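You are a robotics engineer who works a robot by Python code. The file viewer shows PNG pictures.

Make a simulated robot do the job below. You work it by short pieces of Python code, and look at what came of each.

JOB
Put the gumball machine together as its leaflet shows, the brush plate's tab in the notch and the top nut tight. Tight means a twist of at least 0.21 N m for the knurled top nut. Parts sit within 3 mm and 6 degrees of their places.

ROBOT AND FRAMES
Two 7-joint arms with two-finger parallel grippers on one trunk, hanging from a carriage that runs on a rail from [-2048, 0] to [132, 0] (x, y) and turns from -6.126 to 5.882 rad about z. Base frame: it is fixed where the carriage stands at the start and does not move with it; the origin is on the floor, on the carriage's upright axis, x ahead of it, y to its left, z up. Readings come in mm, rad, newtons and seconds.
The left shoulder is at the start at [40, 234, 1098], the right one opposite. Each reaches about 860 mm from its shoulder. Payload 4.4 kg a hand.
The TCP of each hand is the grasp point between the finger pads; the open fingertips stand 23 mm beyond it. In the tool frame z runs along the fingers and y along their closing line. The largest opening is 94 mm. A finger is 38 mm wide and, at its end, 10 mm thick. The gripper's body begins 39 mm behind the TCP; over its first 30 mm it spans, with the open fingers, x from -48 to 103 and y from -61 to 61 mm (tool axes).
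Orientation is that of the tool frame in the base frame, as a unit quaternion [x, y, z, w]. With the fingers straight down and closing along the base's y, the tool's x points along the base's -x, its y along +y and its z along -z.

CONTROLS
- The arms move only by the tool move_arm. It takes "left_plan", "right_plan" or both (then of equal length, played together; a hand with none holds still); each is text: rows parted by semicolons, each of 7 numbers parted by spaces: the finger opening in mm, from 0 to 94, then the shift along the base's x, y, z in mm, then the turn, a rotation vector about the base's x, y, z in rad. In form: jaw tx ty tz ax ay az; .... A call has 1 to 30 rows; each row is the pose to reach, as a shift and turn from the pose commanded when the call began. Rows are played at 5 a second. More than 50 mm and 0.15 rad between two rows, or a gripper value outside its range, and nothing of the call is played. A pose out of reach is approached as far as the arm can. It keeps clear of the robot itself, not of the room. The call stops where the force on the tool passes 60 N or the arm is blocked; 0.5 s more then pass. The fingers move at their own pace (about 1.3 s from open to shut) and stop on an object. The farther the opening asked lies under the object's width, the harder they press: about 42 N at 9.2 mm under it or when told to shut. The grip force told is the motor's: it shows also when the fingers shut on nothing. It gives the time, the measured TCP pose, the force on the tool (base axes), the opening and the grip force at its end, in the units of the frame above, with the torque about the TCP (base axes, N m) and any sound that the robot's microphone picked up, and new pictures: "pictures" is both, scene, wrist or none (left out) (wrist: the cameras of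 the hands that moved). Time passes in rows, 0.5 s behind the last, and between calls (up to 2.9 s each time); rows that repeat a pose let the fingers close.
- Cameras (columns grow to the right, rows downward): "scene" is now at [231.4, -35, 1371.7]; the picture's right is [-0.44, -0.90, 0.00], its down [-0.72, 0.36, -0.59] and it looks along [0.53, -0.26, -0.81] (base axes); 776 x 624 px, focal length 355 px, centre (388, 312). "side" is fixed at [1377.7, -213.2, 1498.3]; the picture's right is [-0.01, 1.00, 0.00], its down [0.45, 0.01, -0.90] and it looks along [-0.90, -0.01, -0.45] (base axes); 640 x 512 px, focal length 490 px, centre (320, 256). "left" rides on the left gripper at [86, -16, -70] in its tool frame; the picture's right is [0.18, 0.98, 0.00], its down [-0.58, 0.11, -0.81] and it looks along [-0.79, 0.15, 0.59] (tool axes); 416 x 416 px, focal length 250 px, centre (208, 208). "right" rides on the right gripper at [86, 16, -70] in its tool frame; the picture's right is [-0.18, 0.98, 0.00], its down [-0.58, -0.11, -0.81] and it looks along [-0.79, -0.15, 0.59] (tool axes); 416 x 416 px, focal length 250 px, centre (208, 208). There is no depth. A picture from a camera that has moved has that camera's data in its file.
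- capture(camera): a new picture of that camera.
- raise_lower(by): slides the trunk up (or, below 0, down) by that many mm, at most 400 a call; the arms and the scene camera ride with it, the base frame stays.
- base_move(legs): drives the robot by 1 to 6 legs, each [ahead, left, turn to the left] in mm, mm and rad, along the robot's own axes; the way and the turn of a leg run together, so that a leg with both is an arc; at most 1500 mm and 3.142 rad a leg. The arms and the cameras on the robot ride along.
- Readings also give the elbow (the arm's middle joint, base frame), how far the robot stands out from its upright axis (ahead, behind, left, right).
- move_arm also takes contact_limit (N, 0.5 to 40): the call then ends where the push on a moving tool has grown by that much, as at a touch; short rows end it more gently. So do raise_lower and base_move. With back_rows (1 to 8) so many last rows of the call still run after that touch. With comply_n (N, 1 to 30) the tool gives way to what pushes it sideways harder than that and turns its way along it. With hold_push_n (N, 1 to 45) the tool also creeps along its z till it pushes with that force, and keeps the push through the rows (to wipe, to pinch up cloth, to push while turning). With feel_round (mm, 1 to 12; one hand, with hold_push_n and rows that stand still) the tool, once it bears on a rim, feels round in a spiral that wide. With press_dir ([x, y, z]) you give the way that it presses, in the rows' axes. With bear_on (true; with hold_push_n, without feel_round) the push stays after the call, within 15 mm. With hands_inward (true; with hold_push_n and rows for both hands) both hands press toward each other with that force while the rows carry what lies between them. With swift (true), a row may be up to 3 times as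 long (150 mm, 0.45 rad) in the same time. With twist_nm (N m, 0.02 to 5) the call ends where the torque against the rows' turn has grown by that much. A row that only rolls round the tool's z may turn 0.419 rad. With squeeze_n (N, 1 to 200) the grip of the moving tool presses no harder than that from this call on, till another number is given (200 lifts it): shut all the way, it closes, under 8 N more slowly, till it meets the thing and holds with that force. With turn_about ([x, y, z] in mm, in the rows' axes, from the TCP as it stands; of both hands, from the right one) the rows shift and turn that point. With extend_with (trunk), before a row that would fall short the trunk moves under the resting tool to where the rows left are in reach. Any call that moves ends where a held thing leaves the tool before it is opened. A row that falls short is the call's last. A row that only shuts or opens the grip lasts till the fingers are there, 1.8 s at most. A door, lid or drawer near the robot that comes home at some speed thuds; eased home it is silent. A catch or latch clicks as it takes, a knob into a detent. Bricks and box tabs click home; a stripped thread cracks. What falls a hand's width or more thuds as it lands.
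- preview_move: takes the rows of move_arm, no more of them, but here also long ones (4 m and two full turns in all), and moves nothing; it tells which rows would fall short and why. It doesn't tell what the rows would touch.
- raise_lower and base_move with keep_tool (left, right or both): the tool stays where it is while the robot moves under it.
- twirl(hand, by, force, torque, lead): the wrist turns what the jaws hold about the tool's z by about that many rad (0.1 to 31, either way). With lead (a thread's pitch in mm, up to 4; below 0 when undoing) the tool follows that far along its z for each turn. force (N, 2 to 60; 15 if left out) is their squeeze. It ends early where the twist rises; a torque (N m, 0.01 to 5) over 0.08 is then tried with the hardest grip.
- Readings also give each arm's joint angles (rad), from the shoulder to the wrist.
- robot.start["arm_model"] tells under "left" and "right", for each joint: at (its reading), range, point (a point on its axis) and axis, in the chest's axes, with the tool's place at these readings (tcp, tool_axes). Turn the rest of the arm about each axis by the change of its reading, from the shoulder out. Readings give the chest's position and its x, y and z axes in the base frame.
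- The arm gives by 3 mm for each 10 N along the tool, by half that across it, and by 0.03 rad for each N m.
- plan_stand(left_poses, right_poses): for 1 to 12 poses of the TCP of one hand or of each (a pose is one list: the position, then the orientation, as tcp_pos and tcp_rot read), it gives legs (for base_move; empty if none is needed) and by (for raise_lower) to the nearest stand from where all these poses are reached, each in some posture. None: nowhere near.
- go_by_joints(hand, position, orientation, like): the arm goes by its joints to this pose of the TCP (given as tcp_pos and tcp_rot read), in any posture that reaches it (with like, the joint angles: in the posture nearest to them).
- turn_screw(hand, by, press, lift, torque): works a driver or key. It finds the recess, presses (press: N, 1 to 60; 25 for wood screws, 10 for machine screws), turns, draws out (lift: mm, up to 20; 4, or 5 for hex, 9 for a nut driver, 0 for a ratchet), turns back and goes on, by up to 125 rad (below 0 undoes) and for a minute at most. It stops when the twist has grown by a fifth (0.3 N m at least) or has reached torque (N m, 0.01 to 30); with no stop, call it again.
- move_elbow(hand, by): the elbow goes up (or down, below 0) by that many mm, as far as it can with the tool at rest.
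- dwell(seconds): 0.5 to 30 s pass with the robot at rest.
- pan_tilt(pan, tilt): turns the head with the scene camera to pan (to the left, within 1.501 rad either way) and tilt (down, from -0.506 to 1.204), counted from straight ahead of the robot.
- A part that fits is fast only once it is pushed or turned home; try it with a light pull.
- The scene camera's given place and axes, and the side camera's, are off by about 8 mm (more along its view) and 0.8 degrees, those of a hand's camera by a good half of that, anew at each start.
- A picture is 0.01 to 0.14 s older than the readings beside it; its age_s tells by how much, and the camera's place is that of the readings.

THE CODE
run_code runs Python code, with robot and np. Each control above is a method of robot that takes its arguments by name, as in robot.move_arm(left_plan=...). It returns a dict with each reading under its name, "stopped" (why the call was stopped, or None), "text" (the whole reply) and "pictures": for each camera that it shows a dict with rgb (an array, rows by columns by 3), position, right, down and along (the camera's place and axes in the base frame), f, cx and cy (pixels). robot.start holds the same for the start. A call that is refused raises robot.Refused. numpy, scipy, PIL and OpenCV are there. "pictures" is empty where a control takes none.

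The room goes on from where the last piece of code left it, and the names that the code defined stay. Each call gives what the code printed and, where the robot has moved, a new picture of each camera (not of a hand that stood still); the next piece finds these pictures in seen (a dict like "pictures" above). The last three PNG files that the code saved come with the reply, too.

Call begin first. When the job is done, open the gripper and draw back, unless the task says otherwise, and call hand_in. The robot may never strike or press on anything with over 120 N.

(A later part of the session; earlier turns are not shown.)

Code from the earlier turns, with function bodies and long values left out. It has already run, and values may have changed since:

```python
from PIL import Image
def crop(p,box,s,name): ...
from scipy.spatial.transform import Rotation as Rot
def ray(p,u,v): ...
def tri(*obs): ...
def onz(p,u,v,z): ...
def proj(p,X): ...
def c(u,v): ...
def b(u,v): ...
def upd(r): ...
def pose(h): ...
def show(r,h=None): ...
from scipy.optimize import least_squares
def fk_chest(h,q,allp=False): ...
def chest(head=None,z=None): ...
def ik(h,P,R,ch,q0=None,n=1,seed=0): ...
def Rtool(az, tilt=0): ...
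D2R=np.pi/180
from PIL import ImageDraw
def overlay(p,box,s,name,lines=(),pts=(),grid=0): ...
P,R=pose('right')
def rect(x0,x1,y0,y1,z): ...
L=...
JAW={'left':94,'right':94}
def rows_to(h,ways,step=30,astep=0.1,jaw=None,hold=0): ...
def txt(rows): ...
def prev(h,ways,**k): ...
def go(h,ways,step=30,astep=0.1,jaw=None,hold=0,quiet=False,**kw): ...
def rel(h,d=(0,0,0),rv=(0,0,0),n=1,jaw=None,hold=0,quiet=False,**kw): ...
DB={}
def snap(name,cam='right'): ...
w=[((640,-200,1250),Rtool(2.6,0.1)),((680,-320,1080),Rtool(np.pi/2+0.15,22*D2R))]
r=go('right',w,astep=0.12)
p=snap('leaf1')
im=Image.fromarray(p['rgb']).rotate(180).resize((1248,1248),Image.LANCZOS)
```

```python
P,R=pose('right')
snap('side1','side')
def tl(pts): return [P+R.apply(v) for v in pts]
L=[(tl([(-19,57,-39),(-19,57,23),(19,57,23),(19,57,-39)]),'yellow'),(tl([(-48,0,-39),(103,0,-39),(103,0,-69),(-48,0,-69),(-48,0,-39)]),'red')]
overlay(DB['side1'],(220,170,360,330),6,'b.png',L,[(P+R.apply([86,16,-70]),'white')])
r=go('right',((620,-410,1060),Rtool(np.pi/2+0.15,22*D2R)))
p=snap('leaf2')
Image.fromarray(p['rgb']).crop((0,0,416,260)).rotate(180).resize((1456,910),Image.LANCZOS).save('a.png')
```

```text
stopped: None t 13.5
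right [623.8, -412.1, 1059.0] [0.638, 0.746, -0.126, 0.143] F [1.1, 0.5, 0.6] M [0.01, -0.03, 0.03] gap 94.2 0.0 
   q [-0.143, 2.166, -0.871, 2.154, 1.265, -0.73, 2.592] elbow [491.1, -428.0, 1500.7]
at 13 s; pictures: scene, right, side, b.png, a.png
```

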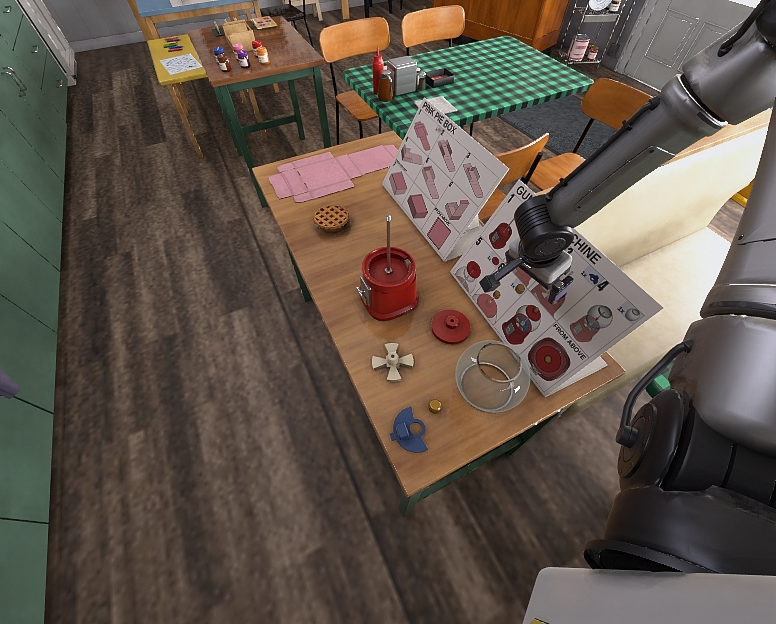

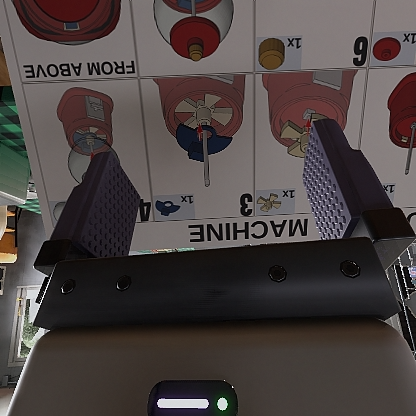

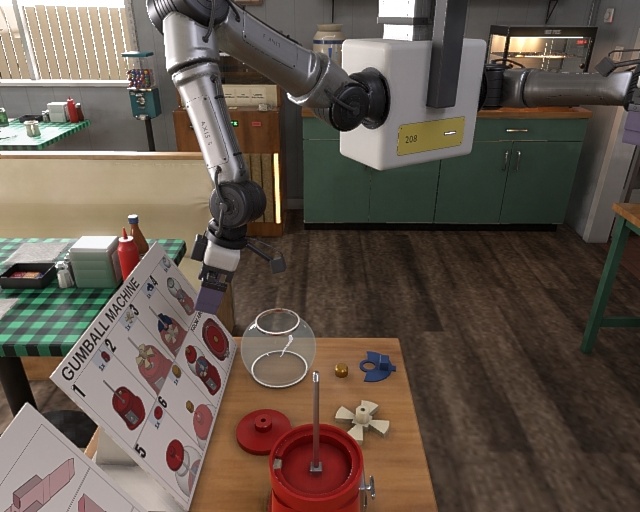

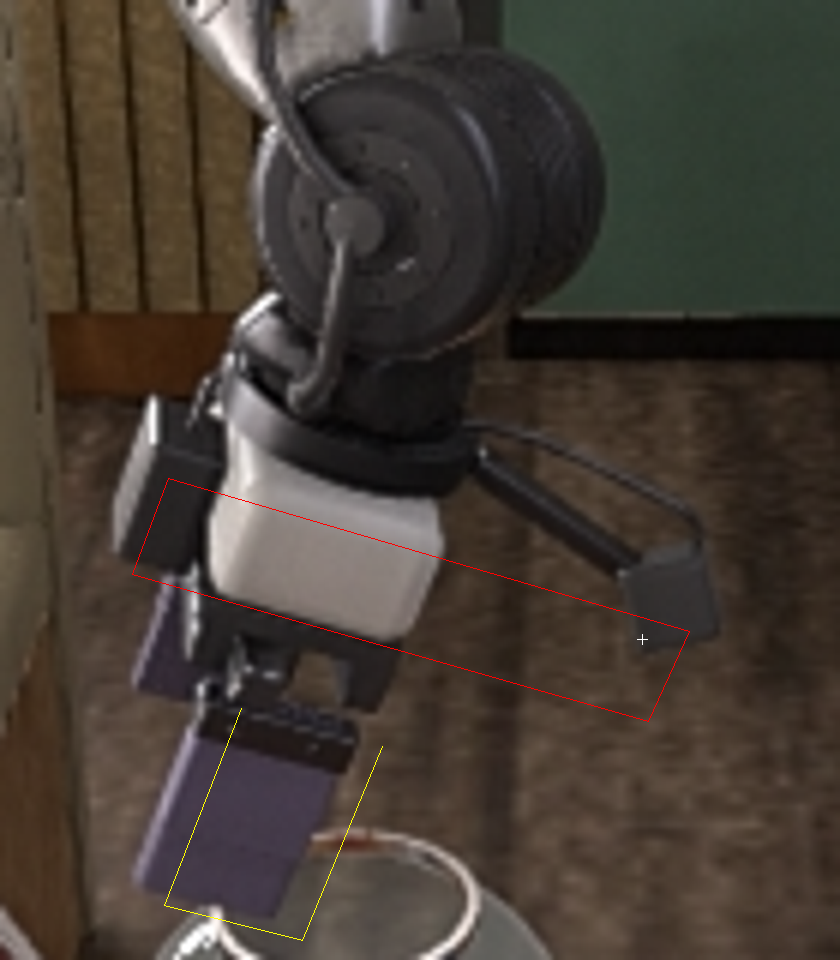

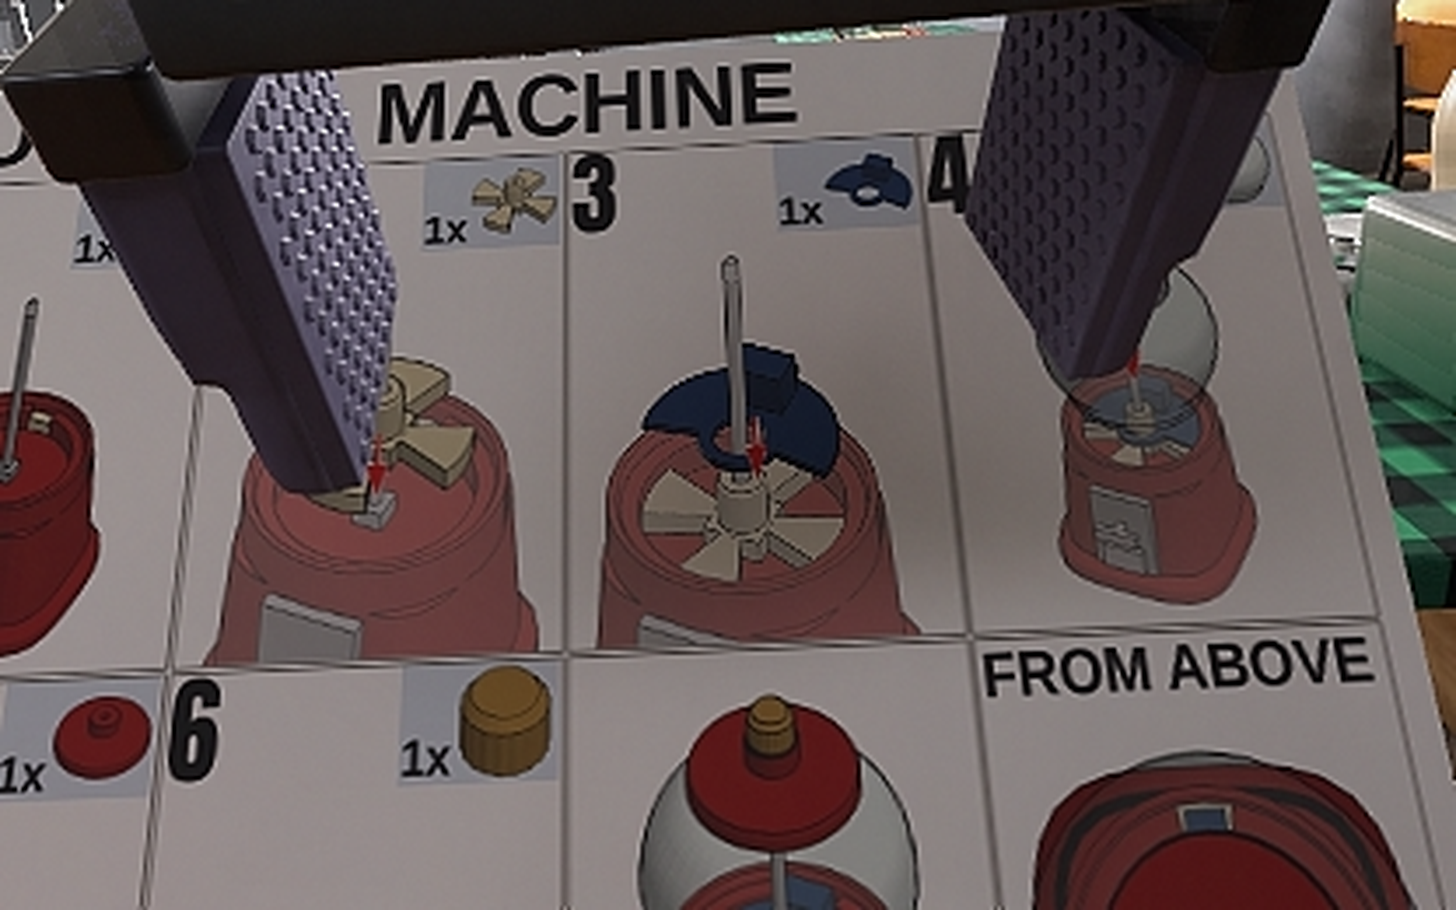

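```python
def big(p,name,box=(0,0,416,260),s=3.5,**k): return overlay(p,box,s,name,grid=20,**k)
w=[((650,-250,1060),Rtool(2.0,0.2)),((690,-150,960),Rtool(2.0,0)),((690,-140,885),Rtool(2.0,0))]
r=go('right',w,hold=2);big(snap('w1'),'a.png')
r=go('right',((700,-135,885),Rtool(np.pi,0)),hold=2);big(snap('w2'),'b.png')
r=go('right',((695,-135,885),Rtool(3.6,0)),hold=2);big(snap('w3'),'c.png')
```

```text
stopped: None t 17.5
right [687.3, -138.4, 887.4] [0.542, 0.84, -0.003, 0.001] F [0.0, 0.3, -0.3] M [0.01, 0.02, 0.01] gap 94.2 0.1 
   q [0.215, 0.991, -0.557, 1.791, 0.949, -1.447, 2.183] elbow [504.4, -397.1, 1107.5]
stopped: None t 20.6
right [701.4, -135.4, 882.1] [-0.001, 1.0, 0.002, -0.001] F [0.2, -0.2, 0.6] M [0.01, 0.02, 0.01] gap 94.2 0.1 
   q [0.346, 1.04, -0.733, 1.738, 1.018, -1.358, 1.056] elbow [525.3, -396.3, 1127.7]
stopped: None t 22.0
right [692.4, -135.0, 886.2] [-0.226, 0.974, 0.002, -0.001] F [-0.3, -0.5, -0.1] M [0.03, 0.02, 0.0] gap 94.2 0.0 
   q [0.374, 1.075, -0.792, 1.773, 1.035, -1.335, 0.642] elbow [526.8, -399.3, 1137.5]
at 22 s; pictures: scene, right, side, a.png, b.png, c.png
```

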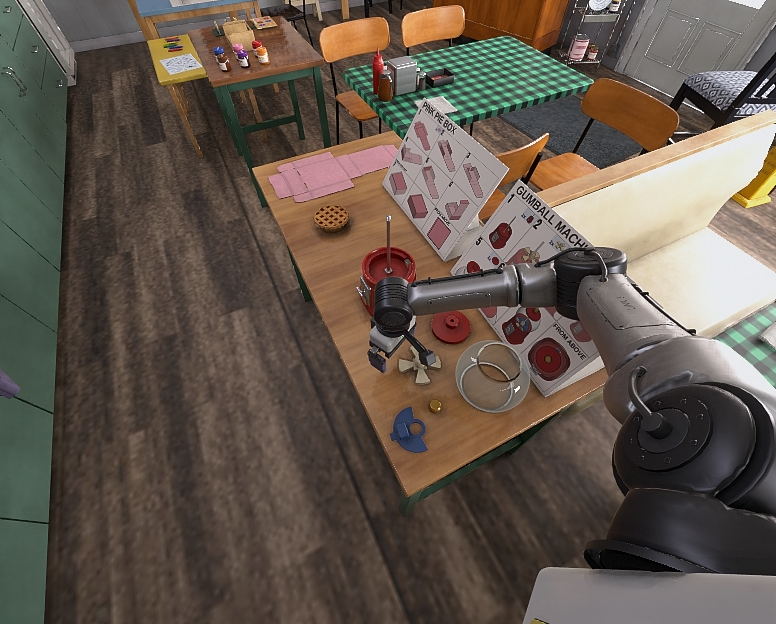

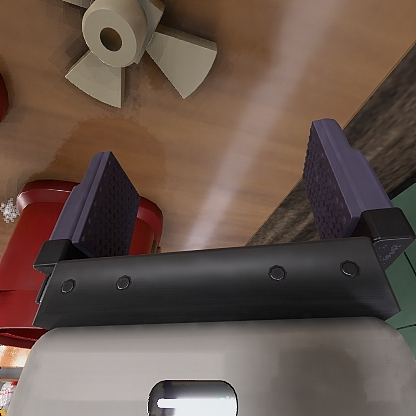

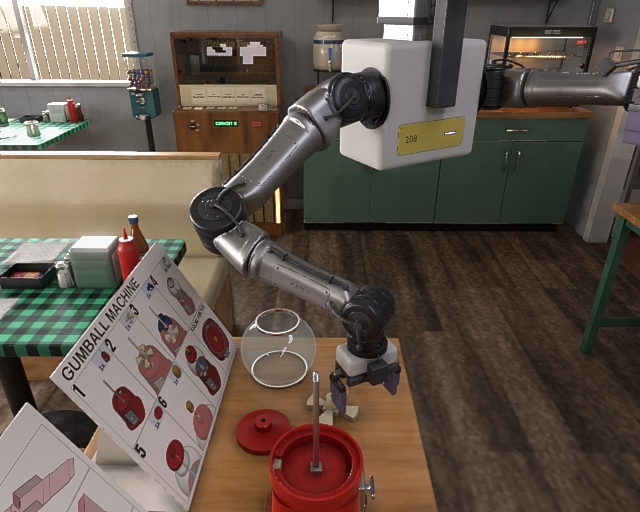

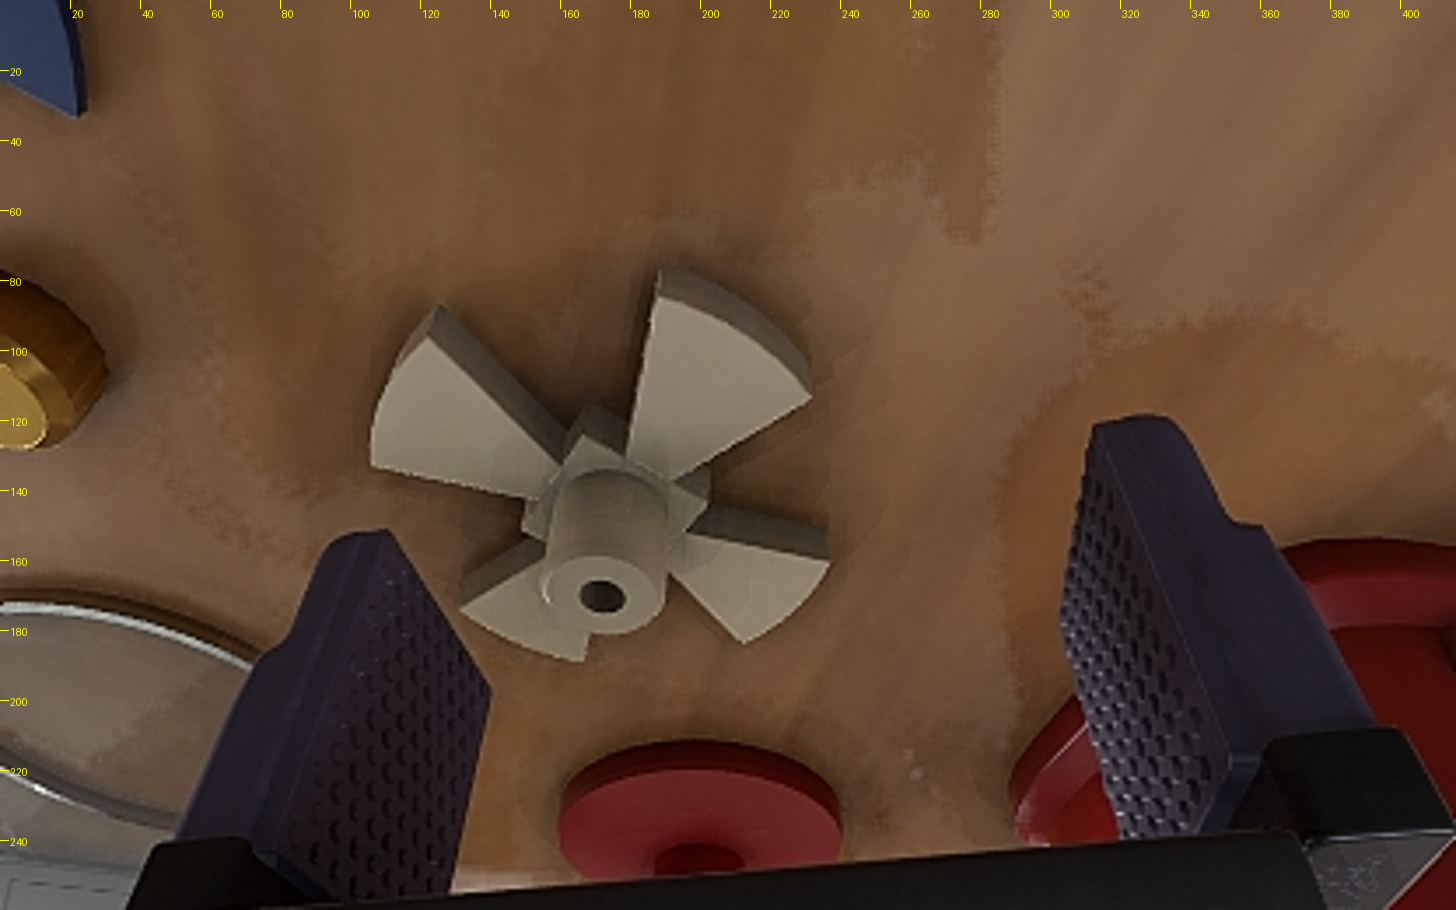

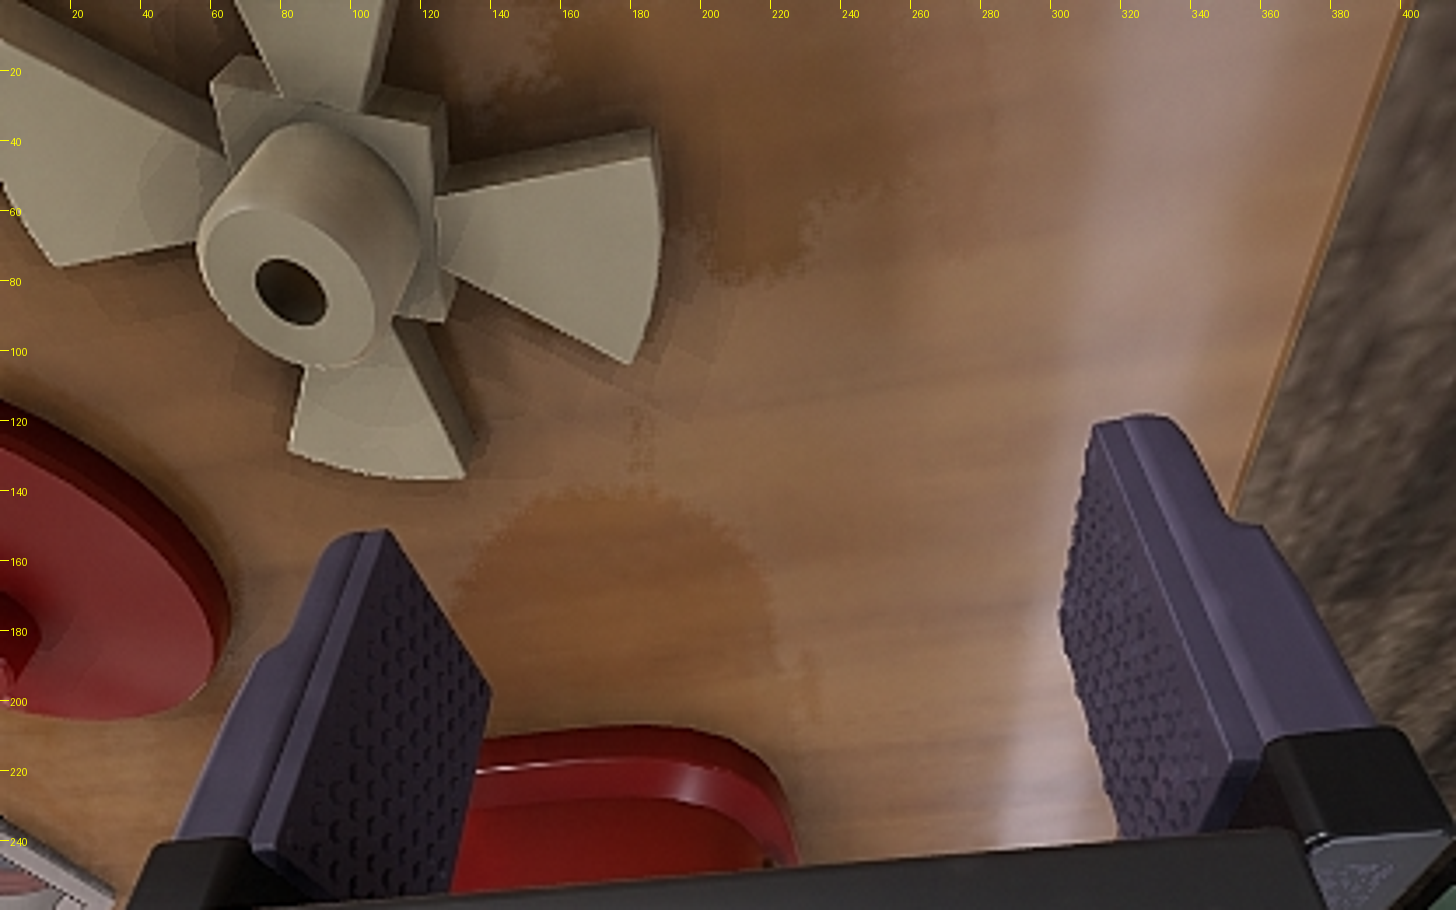

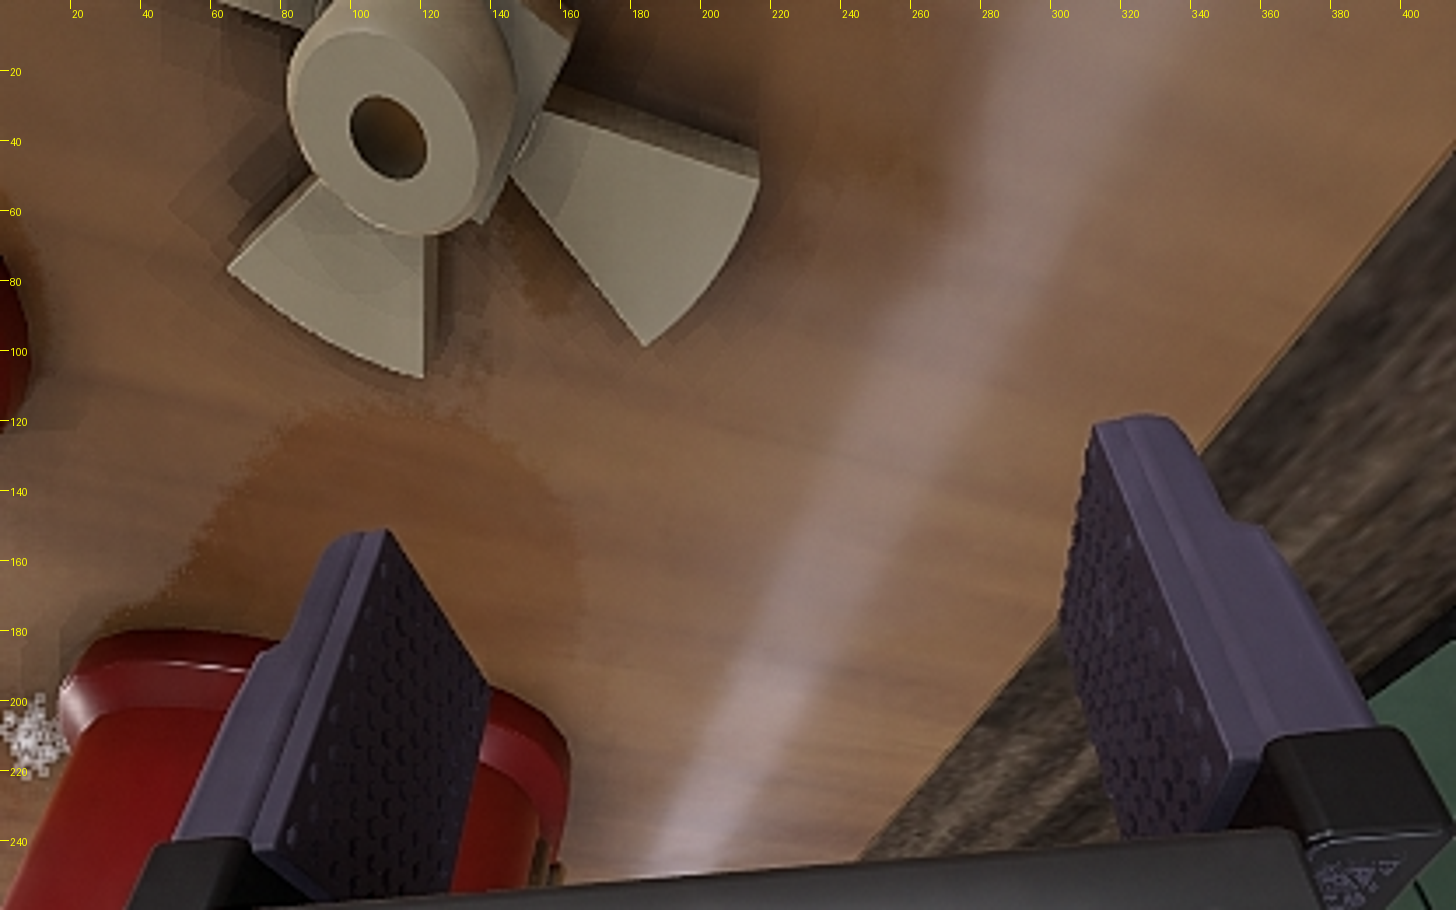

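```python
s=3.5
h1=(DB['w1'],603/s,596/s);h2=(DB['w2'],291/s,292/s);h3=(DB['w3'],388/s,138/s)
print(tri(h1,h2,h3),tri(h1,h2),tri(h2,h3))
sc=snap('sc2','scene');sd=snap('sd2','side')
overlay(sc,(360,310,480,410),8,'a.png',grid=10)
overlay(sd,(290,340,410,450),8,'b.png',grid=10)
print(r['text'])
```

```text
(array([ 671.14, -192.95,  819.53]), [2.2, 3.0, 2.6]) (array([ 673.41, -200.76,  811.56]), [0.4, 0.4]) (array([ 663.55, -186.87,  834.82]), [0.0, 0.0])
time: 22.0
left_tcp_pos: [570.2, 325.9, 1327.9]
left_tcp_rot: [-0.272, 0.962, 0.0, 0.0]
left_wrist_force: [-0.5, 0.4, 0.0]
left_mean force: [0.09, 0.11, -0.07]
left_moment: [0.01, 0.02, 0.0]
left_finger_gap: 94.2
left_finger_force: 0.0
left_joint angles: [1.628, 0.269, -1.147, 1.436, 1.569, -2.014, 1.18]
left_elbow: [312.3, 478.2, 1351.6]
right_tcp_pos: [692.4, -135.0, 886.2]
right_tcp_rot: [-0.226, 0.974, 0.002, -0.001]
right_wrist_force: [-0.3, -0.5, -0.1]
right_mean force: [0.26, 0.17, -0.17]
right_moment: [0.03, 0.02, 0.0]
right_finger_gap: 94.2
right_finger_force: 0.0
right_joint angles: [0.374, 1.075, -0.792, 1.773, 1.035, -1.335, 0.642]
right_elbow: [526.8, -399.3, 1137.5]
right joints allow a turn about the tool's z of: [3.84, -3.665]
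trunk travel left (down, up): [-694.0, 76.0]
robot x, y, heading: [126.1, -1.8, 0.555]
stands out: [599.0, 94.0, 386.0, 634.0]
chest position: [126.4, 0.8, 1317.7]
chest axes: [[0.8529, 0.5221, 0.0], [-0.5221, 0.8529, 0.0], [0.0, 0.0, 1.0]]
head pan, tilt: [-1.002, 0.949]
at 22 s; pictures: a.png, b.png
```

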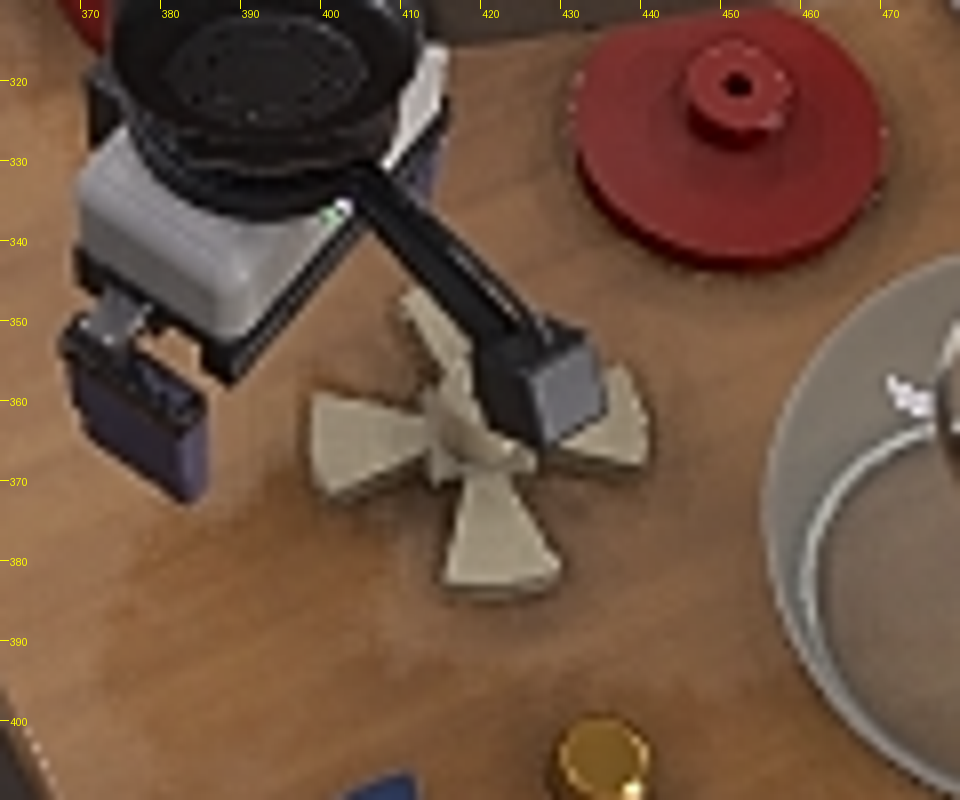

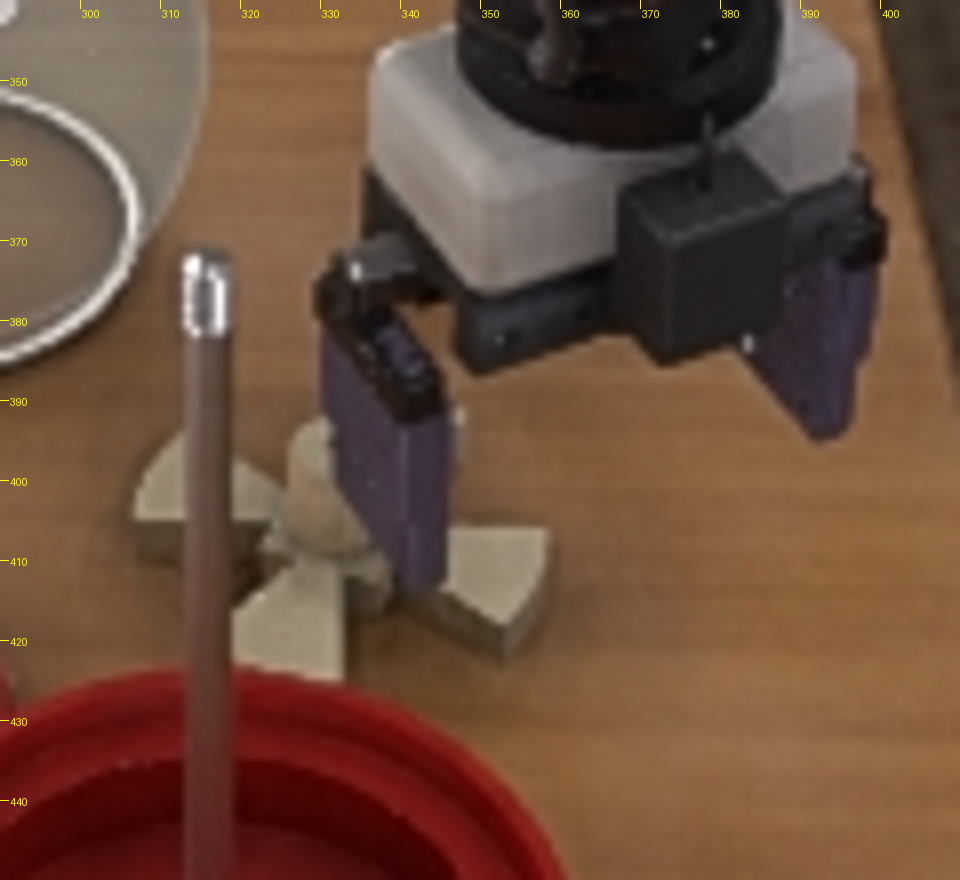

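```python
p=DB['w2'];P,R=p['tcp']
Rc=np.stack([p['right'],p['down'],p['along']],1)
print('cam in tool',R.inv().apply(np.array(p['position'])-P),'\n',np.round(R.as_matrix().T@Rc,4))
for X in [(19,47.1,23),(-19,47.1,23),(19,-47.1,23),(-19,-47.1,23)]: print(X,proj(p,P+R.apply(X)))
x=robot.preview_move(right_plan='94 0 0 30 0 0 0');print(x)
r=go('right',((692,-135,930),None),step=15)
r=go('right',((700,-185,930),Rtool(np.pi,0)),step=15,astep=0.08,hold=1);big(snap('w4'),'a.png')
r=go('right',((668,-205,930),Rtool(2.2,0)),step=15,astep=0.08,hold=1);big(snap('w5'),'b.png')
```

```text
cam in tool [ 86.21  17.45 -70.16] 
 [[-0.18 -0.58 -0.79]
 [ 0.98 -0.11 -0.15]
 [-0.   -0.81  0.59]]
(19, 47.1, 23) [307.71 113.77]
(-19, 47.1, 23) [298.43 176.12]
(19, -47.1, 23) [ 99.88 146.88]
(-19, -47.1, 23) [133.71 196.61]
{'stopped': None, 'text': 'every row is in reach', 'every row is in reach': '', 'pictures': {}}
stopped: None t 23.1
right [693.2, -136.2, 932.3] [-0.225, 0.974, 0.002, -0.001] F [0.1, -0.9, 0.0] M [-0.02, 0.02, 0.02] gap 94.2 0.0 
   q [0.403, 1.129, -0.757, 1.861, 1.091, -1.405, 0.672] elbow [529.7, -412.2, 1161.8]
stopped: None t 25.0
right [699.7, -185.6, 927.1] [-0.001, 1.0, -0.001, 0.0] F [0.1, 0.1, 0.9] M [-0.03, -0.01, 0.04] gap 94.2 0.0 
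   q [0.29, 1.22, -0.681, 1.84, 1.134, -1.326, 1.038] elbow [519.0, -440.3, 1180.1]
stopped: None t 27.9
right [668.6, -203.0, 929.6] [0.455, 0.89, -0.003, 0.0] F [0.3, 1.0, -0.1] M [0.03, 0.01, -0.02] gap 94.2 0.0 
   q [0.138, 1.299, -0.607, 1.944, 1.131, -1.265, 2.039] elbow [502.7, -460.5, 1203.3]
at 28 s; pictures: scene, right, side, a.png, b.png
```

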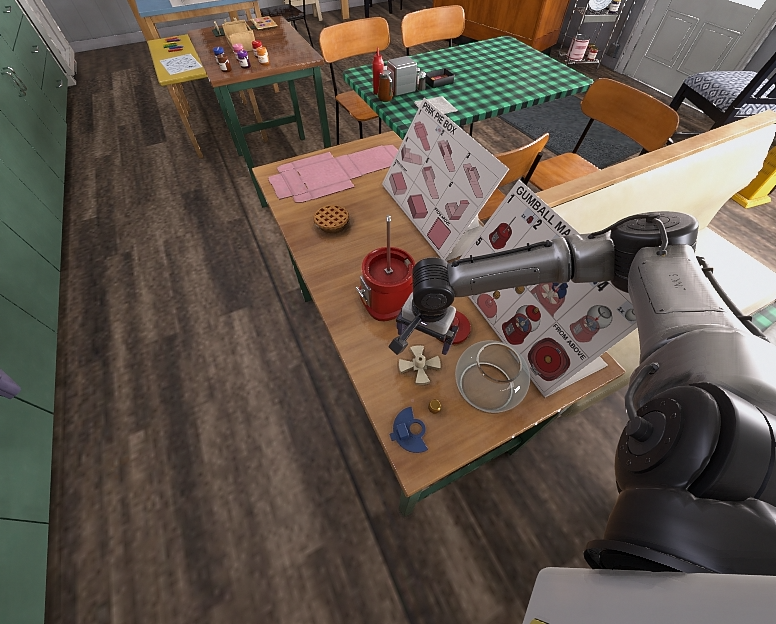

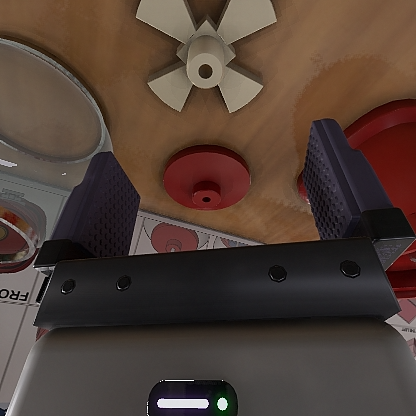

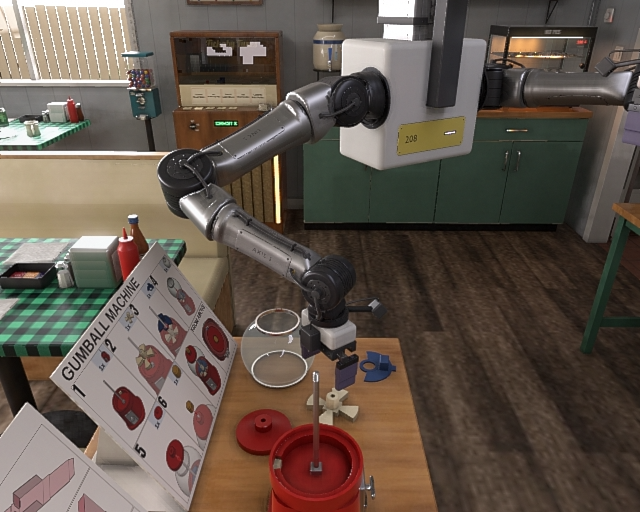

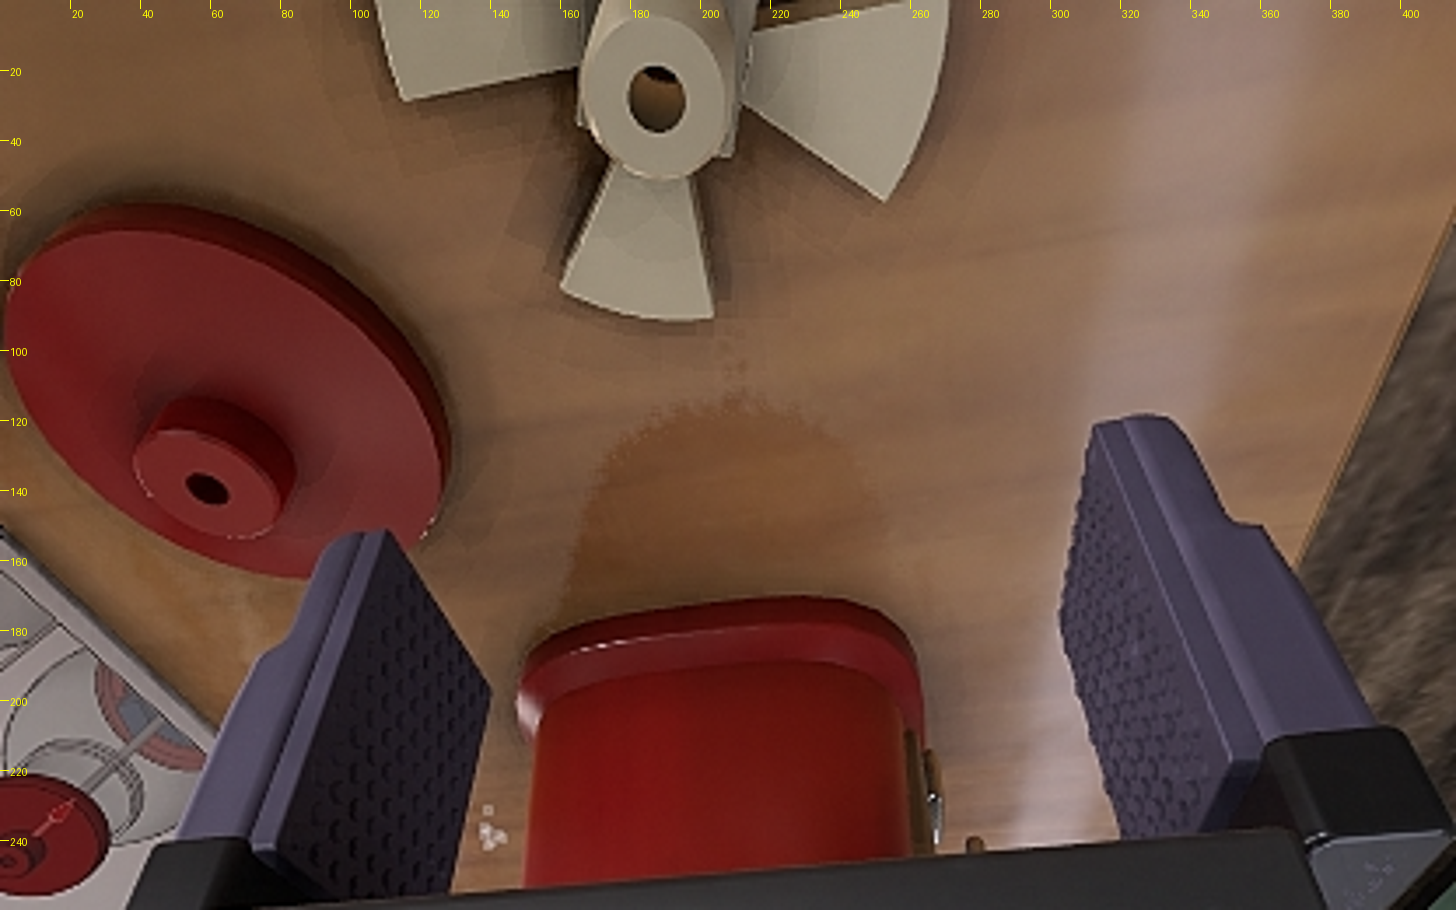

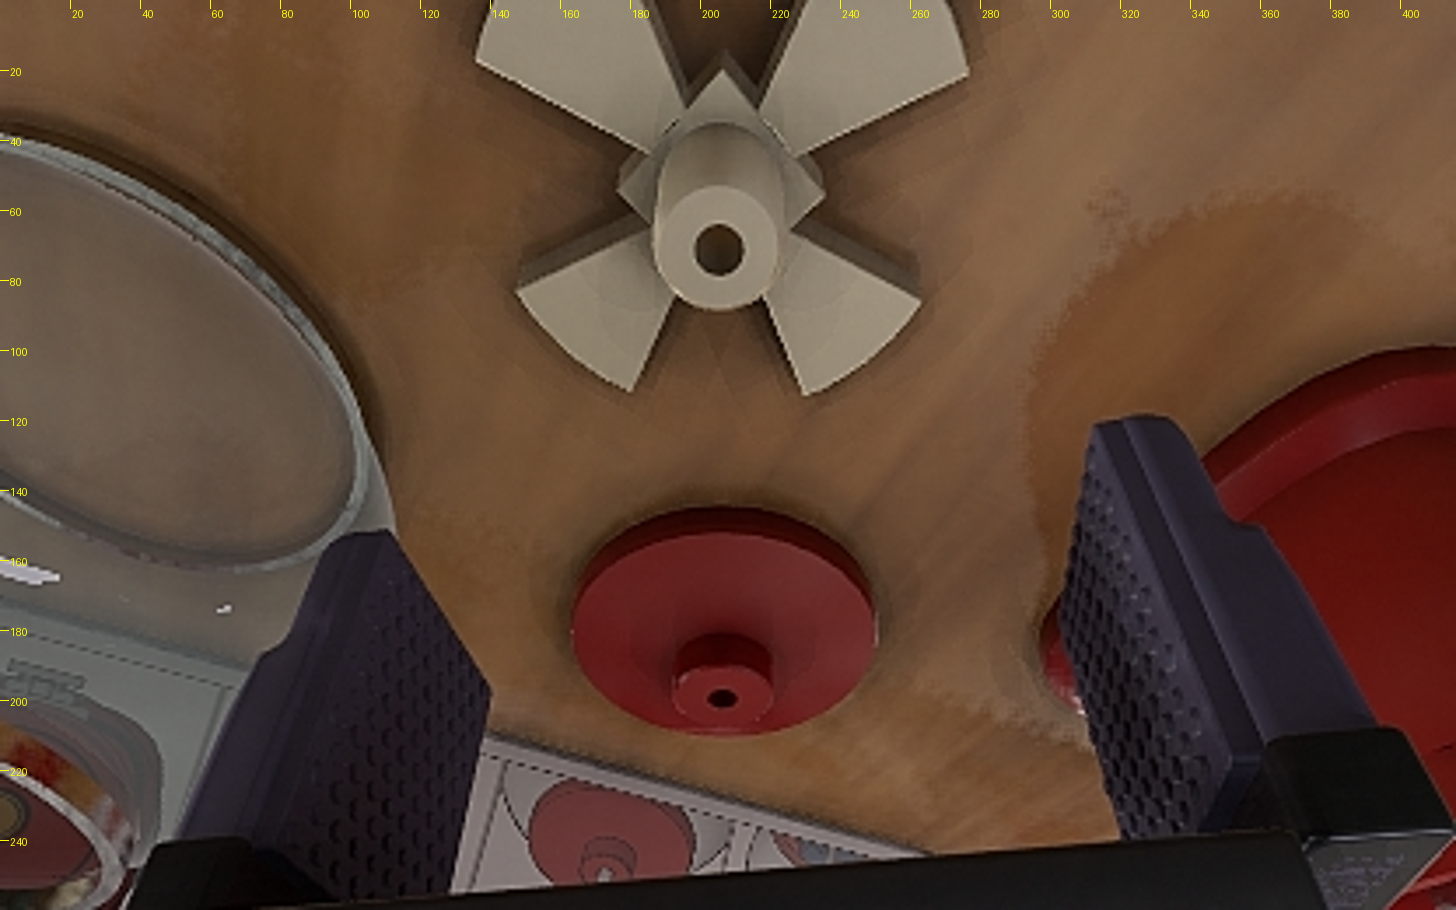

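```python
def unit(v): v=np.array(v,float);return v/np.linalg.norm(v)
al=unit([-86*0.99,-16*0.99,0]); 
# nominal camera frame in the tool, mean over views
def camtool(p):
    P,R=p['tcp'];Rc=np.stack([p['right'],p['down'],p['along']],1)
    return R.inv().apply(np.array(p['position'])-P),R.inv()*Rot.from_matrix(Rc)
vs=[k for k in DB if DB[k]['cam']=='right']
CT=np.array([86,16,-70.]);CR=Rot.from_quat([camtool(DB[k])[1].as_quat() for k in vs]).mean()
for k in vs: print(k,camtool(DB[k])[0],(camtool(DB[k])[1]*CR.inv()).as_rotvec()*1000)
def toolpose(p):
    P,R=p['tcp'];Rc=Rot.from_matrix(np.stack([p['right'],p['down'],p['along']],1))
    R2=Rc*CR.inv();P2=np.array(p['position'])-R2.apply(CT)
    return (P+P2)/2,Rot.from_quat([R.as_quat(),R2.as_quat()]).mean()
def mkcam(P,R,e,rgb=None):
    Rc=(R*Rot.from_rotvec(e[3:6])*CR).as_matrix()
    return dict(position=P+R.apply(CT+e[:3]),right=Rc[:,0],down=Rc[:,1],along=Rc[:,2],f=249.8,cx=208.,cy=208.,rgb=rgb,tcp=(P,R))
OBS={'w4':{'A-':(561,288),'A+':(713,317),'B-':(885,202),'D+':(404,101),'hub':(657,98),'lid':(207,488)},
'w2':{'A-':(288,451),'A+':(466,477),'B-':(631,364),'B+':(652,157),'D+':(56,266),'hub':(291,292)},
'w3':{'A-':(227,269),'A+':(423,378),'B-':(645,346),'B+':(760,180),'hub':(388,138)},
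'w1':{'A-':(745,643),'A+':(830,562),'B-':(812,397),'B+':(660,296),'C-':(430,336),'C+':(371,464),'D-':(459,609),'D+':(584,661),'hub':(603,596)},
'w5':{'A-':(806,396),'A+':(921,302),'B-':(969,74),'C+':(476,61),'D-':(517,290),'D+':(631,392),'hub':(719,249),'lid':(722,698)}}
FING=[((1,1),(312.3,121.4)),((-1,1),(302.8,177.5)),((1,-1),(110.3,151.3)),((-1,-1),(140.5,197))]
def wheelpt(w,n):
    x,y,z,yaw,r,ha,hh=w
    if n=='hub': return np.array([x,y,z+hh])
    a=yaw+'ABCD'.index(n[0])*np.pi/2+(ha if n[1]=='+' else -ha)
    return np.array([x+r*np.cos(a),y+r*np.sin(a),z])
def ba(views,fing=True):
    def f(x):
        e=x[:6];w=x[6:13];lid=x[13:16];fg=x[16:19];res=[e[:3]/4,e[3:]/0.008,(fg-[19,47.1,23])/[2,0.7,1]]
        for i,k in enumerate(views):
            d=x[19+6*i:25+6*i];P,R=toolpose(DB[k]);c=mkcam(P+d[:3],Rot.from_rotvec(d[3:])*R,e)
            res+=[d[:3]/0.8,d[3:]/0.003]
            for n,uv in OBS[k].items():
                res.append((proj(c,lid if n=='lid' else wheelpt(w,n))-np.array(uv)/3.5)/0.5)
        if fing:
            c=mkcam(np.zeros(3),Rot.identity(),e)
            for (a,b_),uv in FING: res.append((proj(c,[a*fg[0],b_*fg[1],fg[2]])-uv)/1.5)
        return np.concatenate(res)
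    x0=np.r_[np.zeros(6),665,-190,815,0,0.45*100,0.3,22,720,-322,835,19,47,23,np.zeros(6*len(views))]
    s=least_squares(f,x0,x_scale='jac');C=np.linalg.inv(s.jac.T@s.jac);sd=np.sqrt(np.diag(C))
    print('cost',2*s.cost,len(s.fun)-len(x0));print('e',s.x[:3],s.x[3:6]*1000,'sd',sd[:3],sd[3:6]*1000);print('wheel',np.round(s.x[6:13],3),sd[6:13]);print('lid',s.x[13:16],'fing',s.x[16:19])
    for i,k in enumerate(views): print(k,s.x[19+6*i:22+6*i],s.x[22+6*i:25+6*i]*1000)
    return s.x
x=ba(['w1','w2','w3','w4','w5'],False);x=ba(['w1','w2','w3','w4','w5'])
```

```text
leaf1 [ 85.96  17.61 -70.83] [ 0.23 -0.12  1.07]
leaf2 [ 87.75  16.8  -70.01] [-1.47  0.57 -0.29]
w1 [ 86.24  17.48 -69.3 ] [0.26 1.93 0.81]
w2 [ 86.21  17.45 -70.16] [-0.03 -0.49  0.91]
w3 [ 84.18  15.05 -70.75] [ 1.09 -2.38 -1.04]
w4 [ 86.36  17.73 -71.24] [ 2.05  0.37 -0.63]
w5 [ 85.88  17.27 -70.13] [-2.13  0.12 -0.83]
cost 134.32042341354475 58
e [ 1.91 -1.21  1.71] [-2.16 12.99 13.64] sd [1.15 0.98 3.99] [3.29 3.65 7.05]
wheel [ 665.57 -195.52  787.08   -0.38   55.06    0.35   27.44] [0.79 0.9  4.55 0.01 0.63 0.   0.51]
lid [ 729.21 -336.44  807.21] fing [19.  47.1 23. ]
w1 [-2.76 -3.08 -0.75] [-2.48  3.89  0.23]
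w2 [-0.    2.56 -1.38] [2.61 0.52 0.65]
w3 [-0.4  -1.67 -1.02] [-1.57  0.58 -2.36]
w4 [ 0.93 -1.39  1.34] [-2.49 -1.11 -0.9 ]
w5 [2.23 3.59 1.82] [ 4.86 -3.81  0.54]
cost 139.10820009349604 66
e [ 2.09 -0.98 -1.52] [-0.38 11.81  6.47] sd [0.95 0.77 1.34] [3.14 3.6  5.59]
wheel [ 666.09 -195.28  790.52   -0.38   55.07    0.35   27.31] [0.66 0.77 1.92 0.01 0.57 0.   0.49]
lid [ 730.84 -335.87  810.71] fing [17.81 46.87 23.2 ]
w1 [-3.19 -2.96 -0.83] [-2.    4.07  0.01]
w2 [-0.05  2.48 -1.44] [2.64 0.55 0.58]
w3 [-0.19 -1.79 -0.99] [-1.49  0.48 -2.31]
w4 [ 1.17 -1.43  1.41] [-2.34 -1.42 -0.82]
w5 [2.26 3.7  1.85] [ 4.97 -3.94  0.57]
at 28 s; pictures: none, as the robot has not moved
```

```python
x=ba(['w2','w3','w4','w5']);print();x1=ba(['w1','w2','w3','w4']);print();x1=ba(['w1','w5'])
sc=snap('sc3','scene');sd=snap('sd3','side')
overlay(sc,(360,310,480,410),8,'a.png',grid=10)
overlay(sd,(290,340,410,450),8,'b.png',grid=10)
```

```text
cost 13.149604095115166 48
e [ 4.2  -0.69 -2.79] [4.48 7.39 0.82] sd [1.04 0.81 1.36] [3.79 4.58 5.62]
wheel [ 659.2  -191.14  810.5    -0.37   49.61    0.35   24.05] [0.89 0.86 2.67 0.01 0.76 0.   0.63]
lid [ 718.69 -318.1   829.3 ] fing [18.22 47.53 23.17]
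w2 [-0.47 -0.62 -0.11] [-1.26  0.82  0.74]
w3 [-0.09 -0.35 -0.07] [-0.14 -0.05 -1.61]
w4 [0.51 0.48 0.04] [ 0.84 -0.14  0.38]
w5 [0.05 0.49 0.13] [0.52 0.25 0.27]

cost 58.86094004708008 50
e [-0.79 -1.02  1.97] [5.   6.97 4.95] sd [1.09 0.8  1.45] [3.43 3.93 5.87]
wheel [ 668.91 -193.94  791.87   -0.37   54.08    0.35   26.4 ] [0.78 0.9  1.96 0.01 0.66 0.   0.54]
lid [ 1835.04 -1852.8   -920.8 ] fing [17.13 45.55 22.92]
w1 [-1.49 -1.23 -0.58] [-0.18  1.75  0.79]
w2 [ 0.19  3.   -0.8 ] [2.82 0.52 0.33]
w3 [ 0.15 -1.93 -0.29] [-1.57  0.36 -2.22]
w4 [1.15 0.16 1.67] [-0.2  -1.47 -0.08]

cost 64.43427957524416 32
e [ 1.26 -1.48 -0.64] [-2.32 10.43  3.28] sd [1.39 0.9  1.69] [4.32 4.65 5.96]
wheel [ 668.88 -205.44  774.11   -0.37   59.45    0.35   29.22] [0.99 2.16 3.3  0.01 0.86 0.   0.7 ]
lid [ 13149.68 -27549.5  -23145.47] fing [17.6  46.49 23.05]
w1 [-1.65 -1.04 -2.61] [ 1.47  2.55 -0.35]
w5 [1.65 1.04 2.61] [ 0.94 -3.02 -0.88]
at 28 s; pictures: a.png, b.png
```

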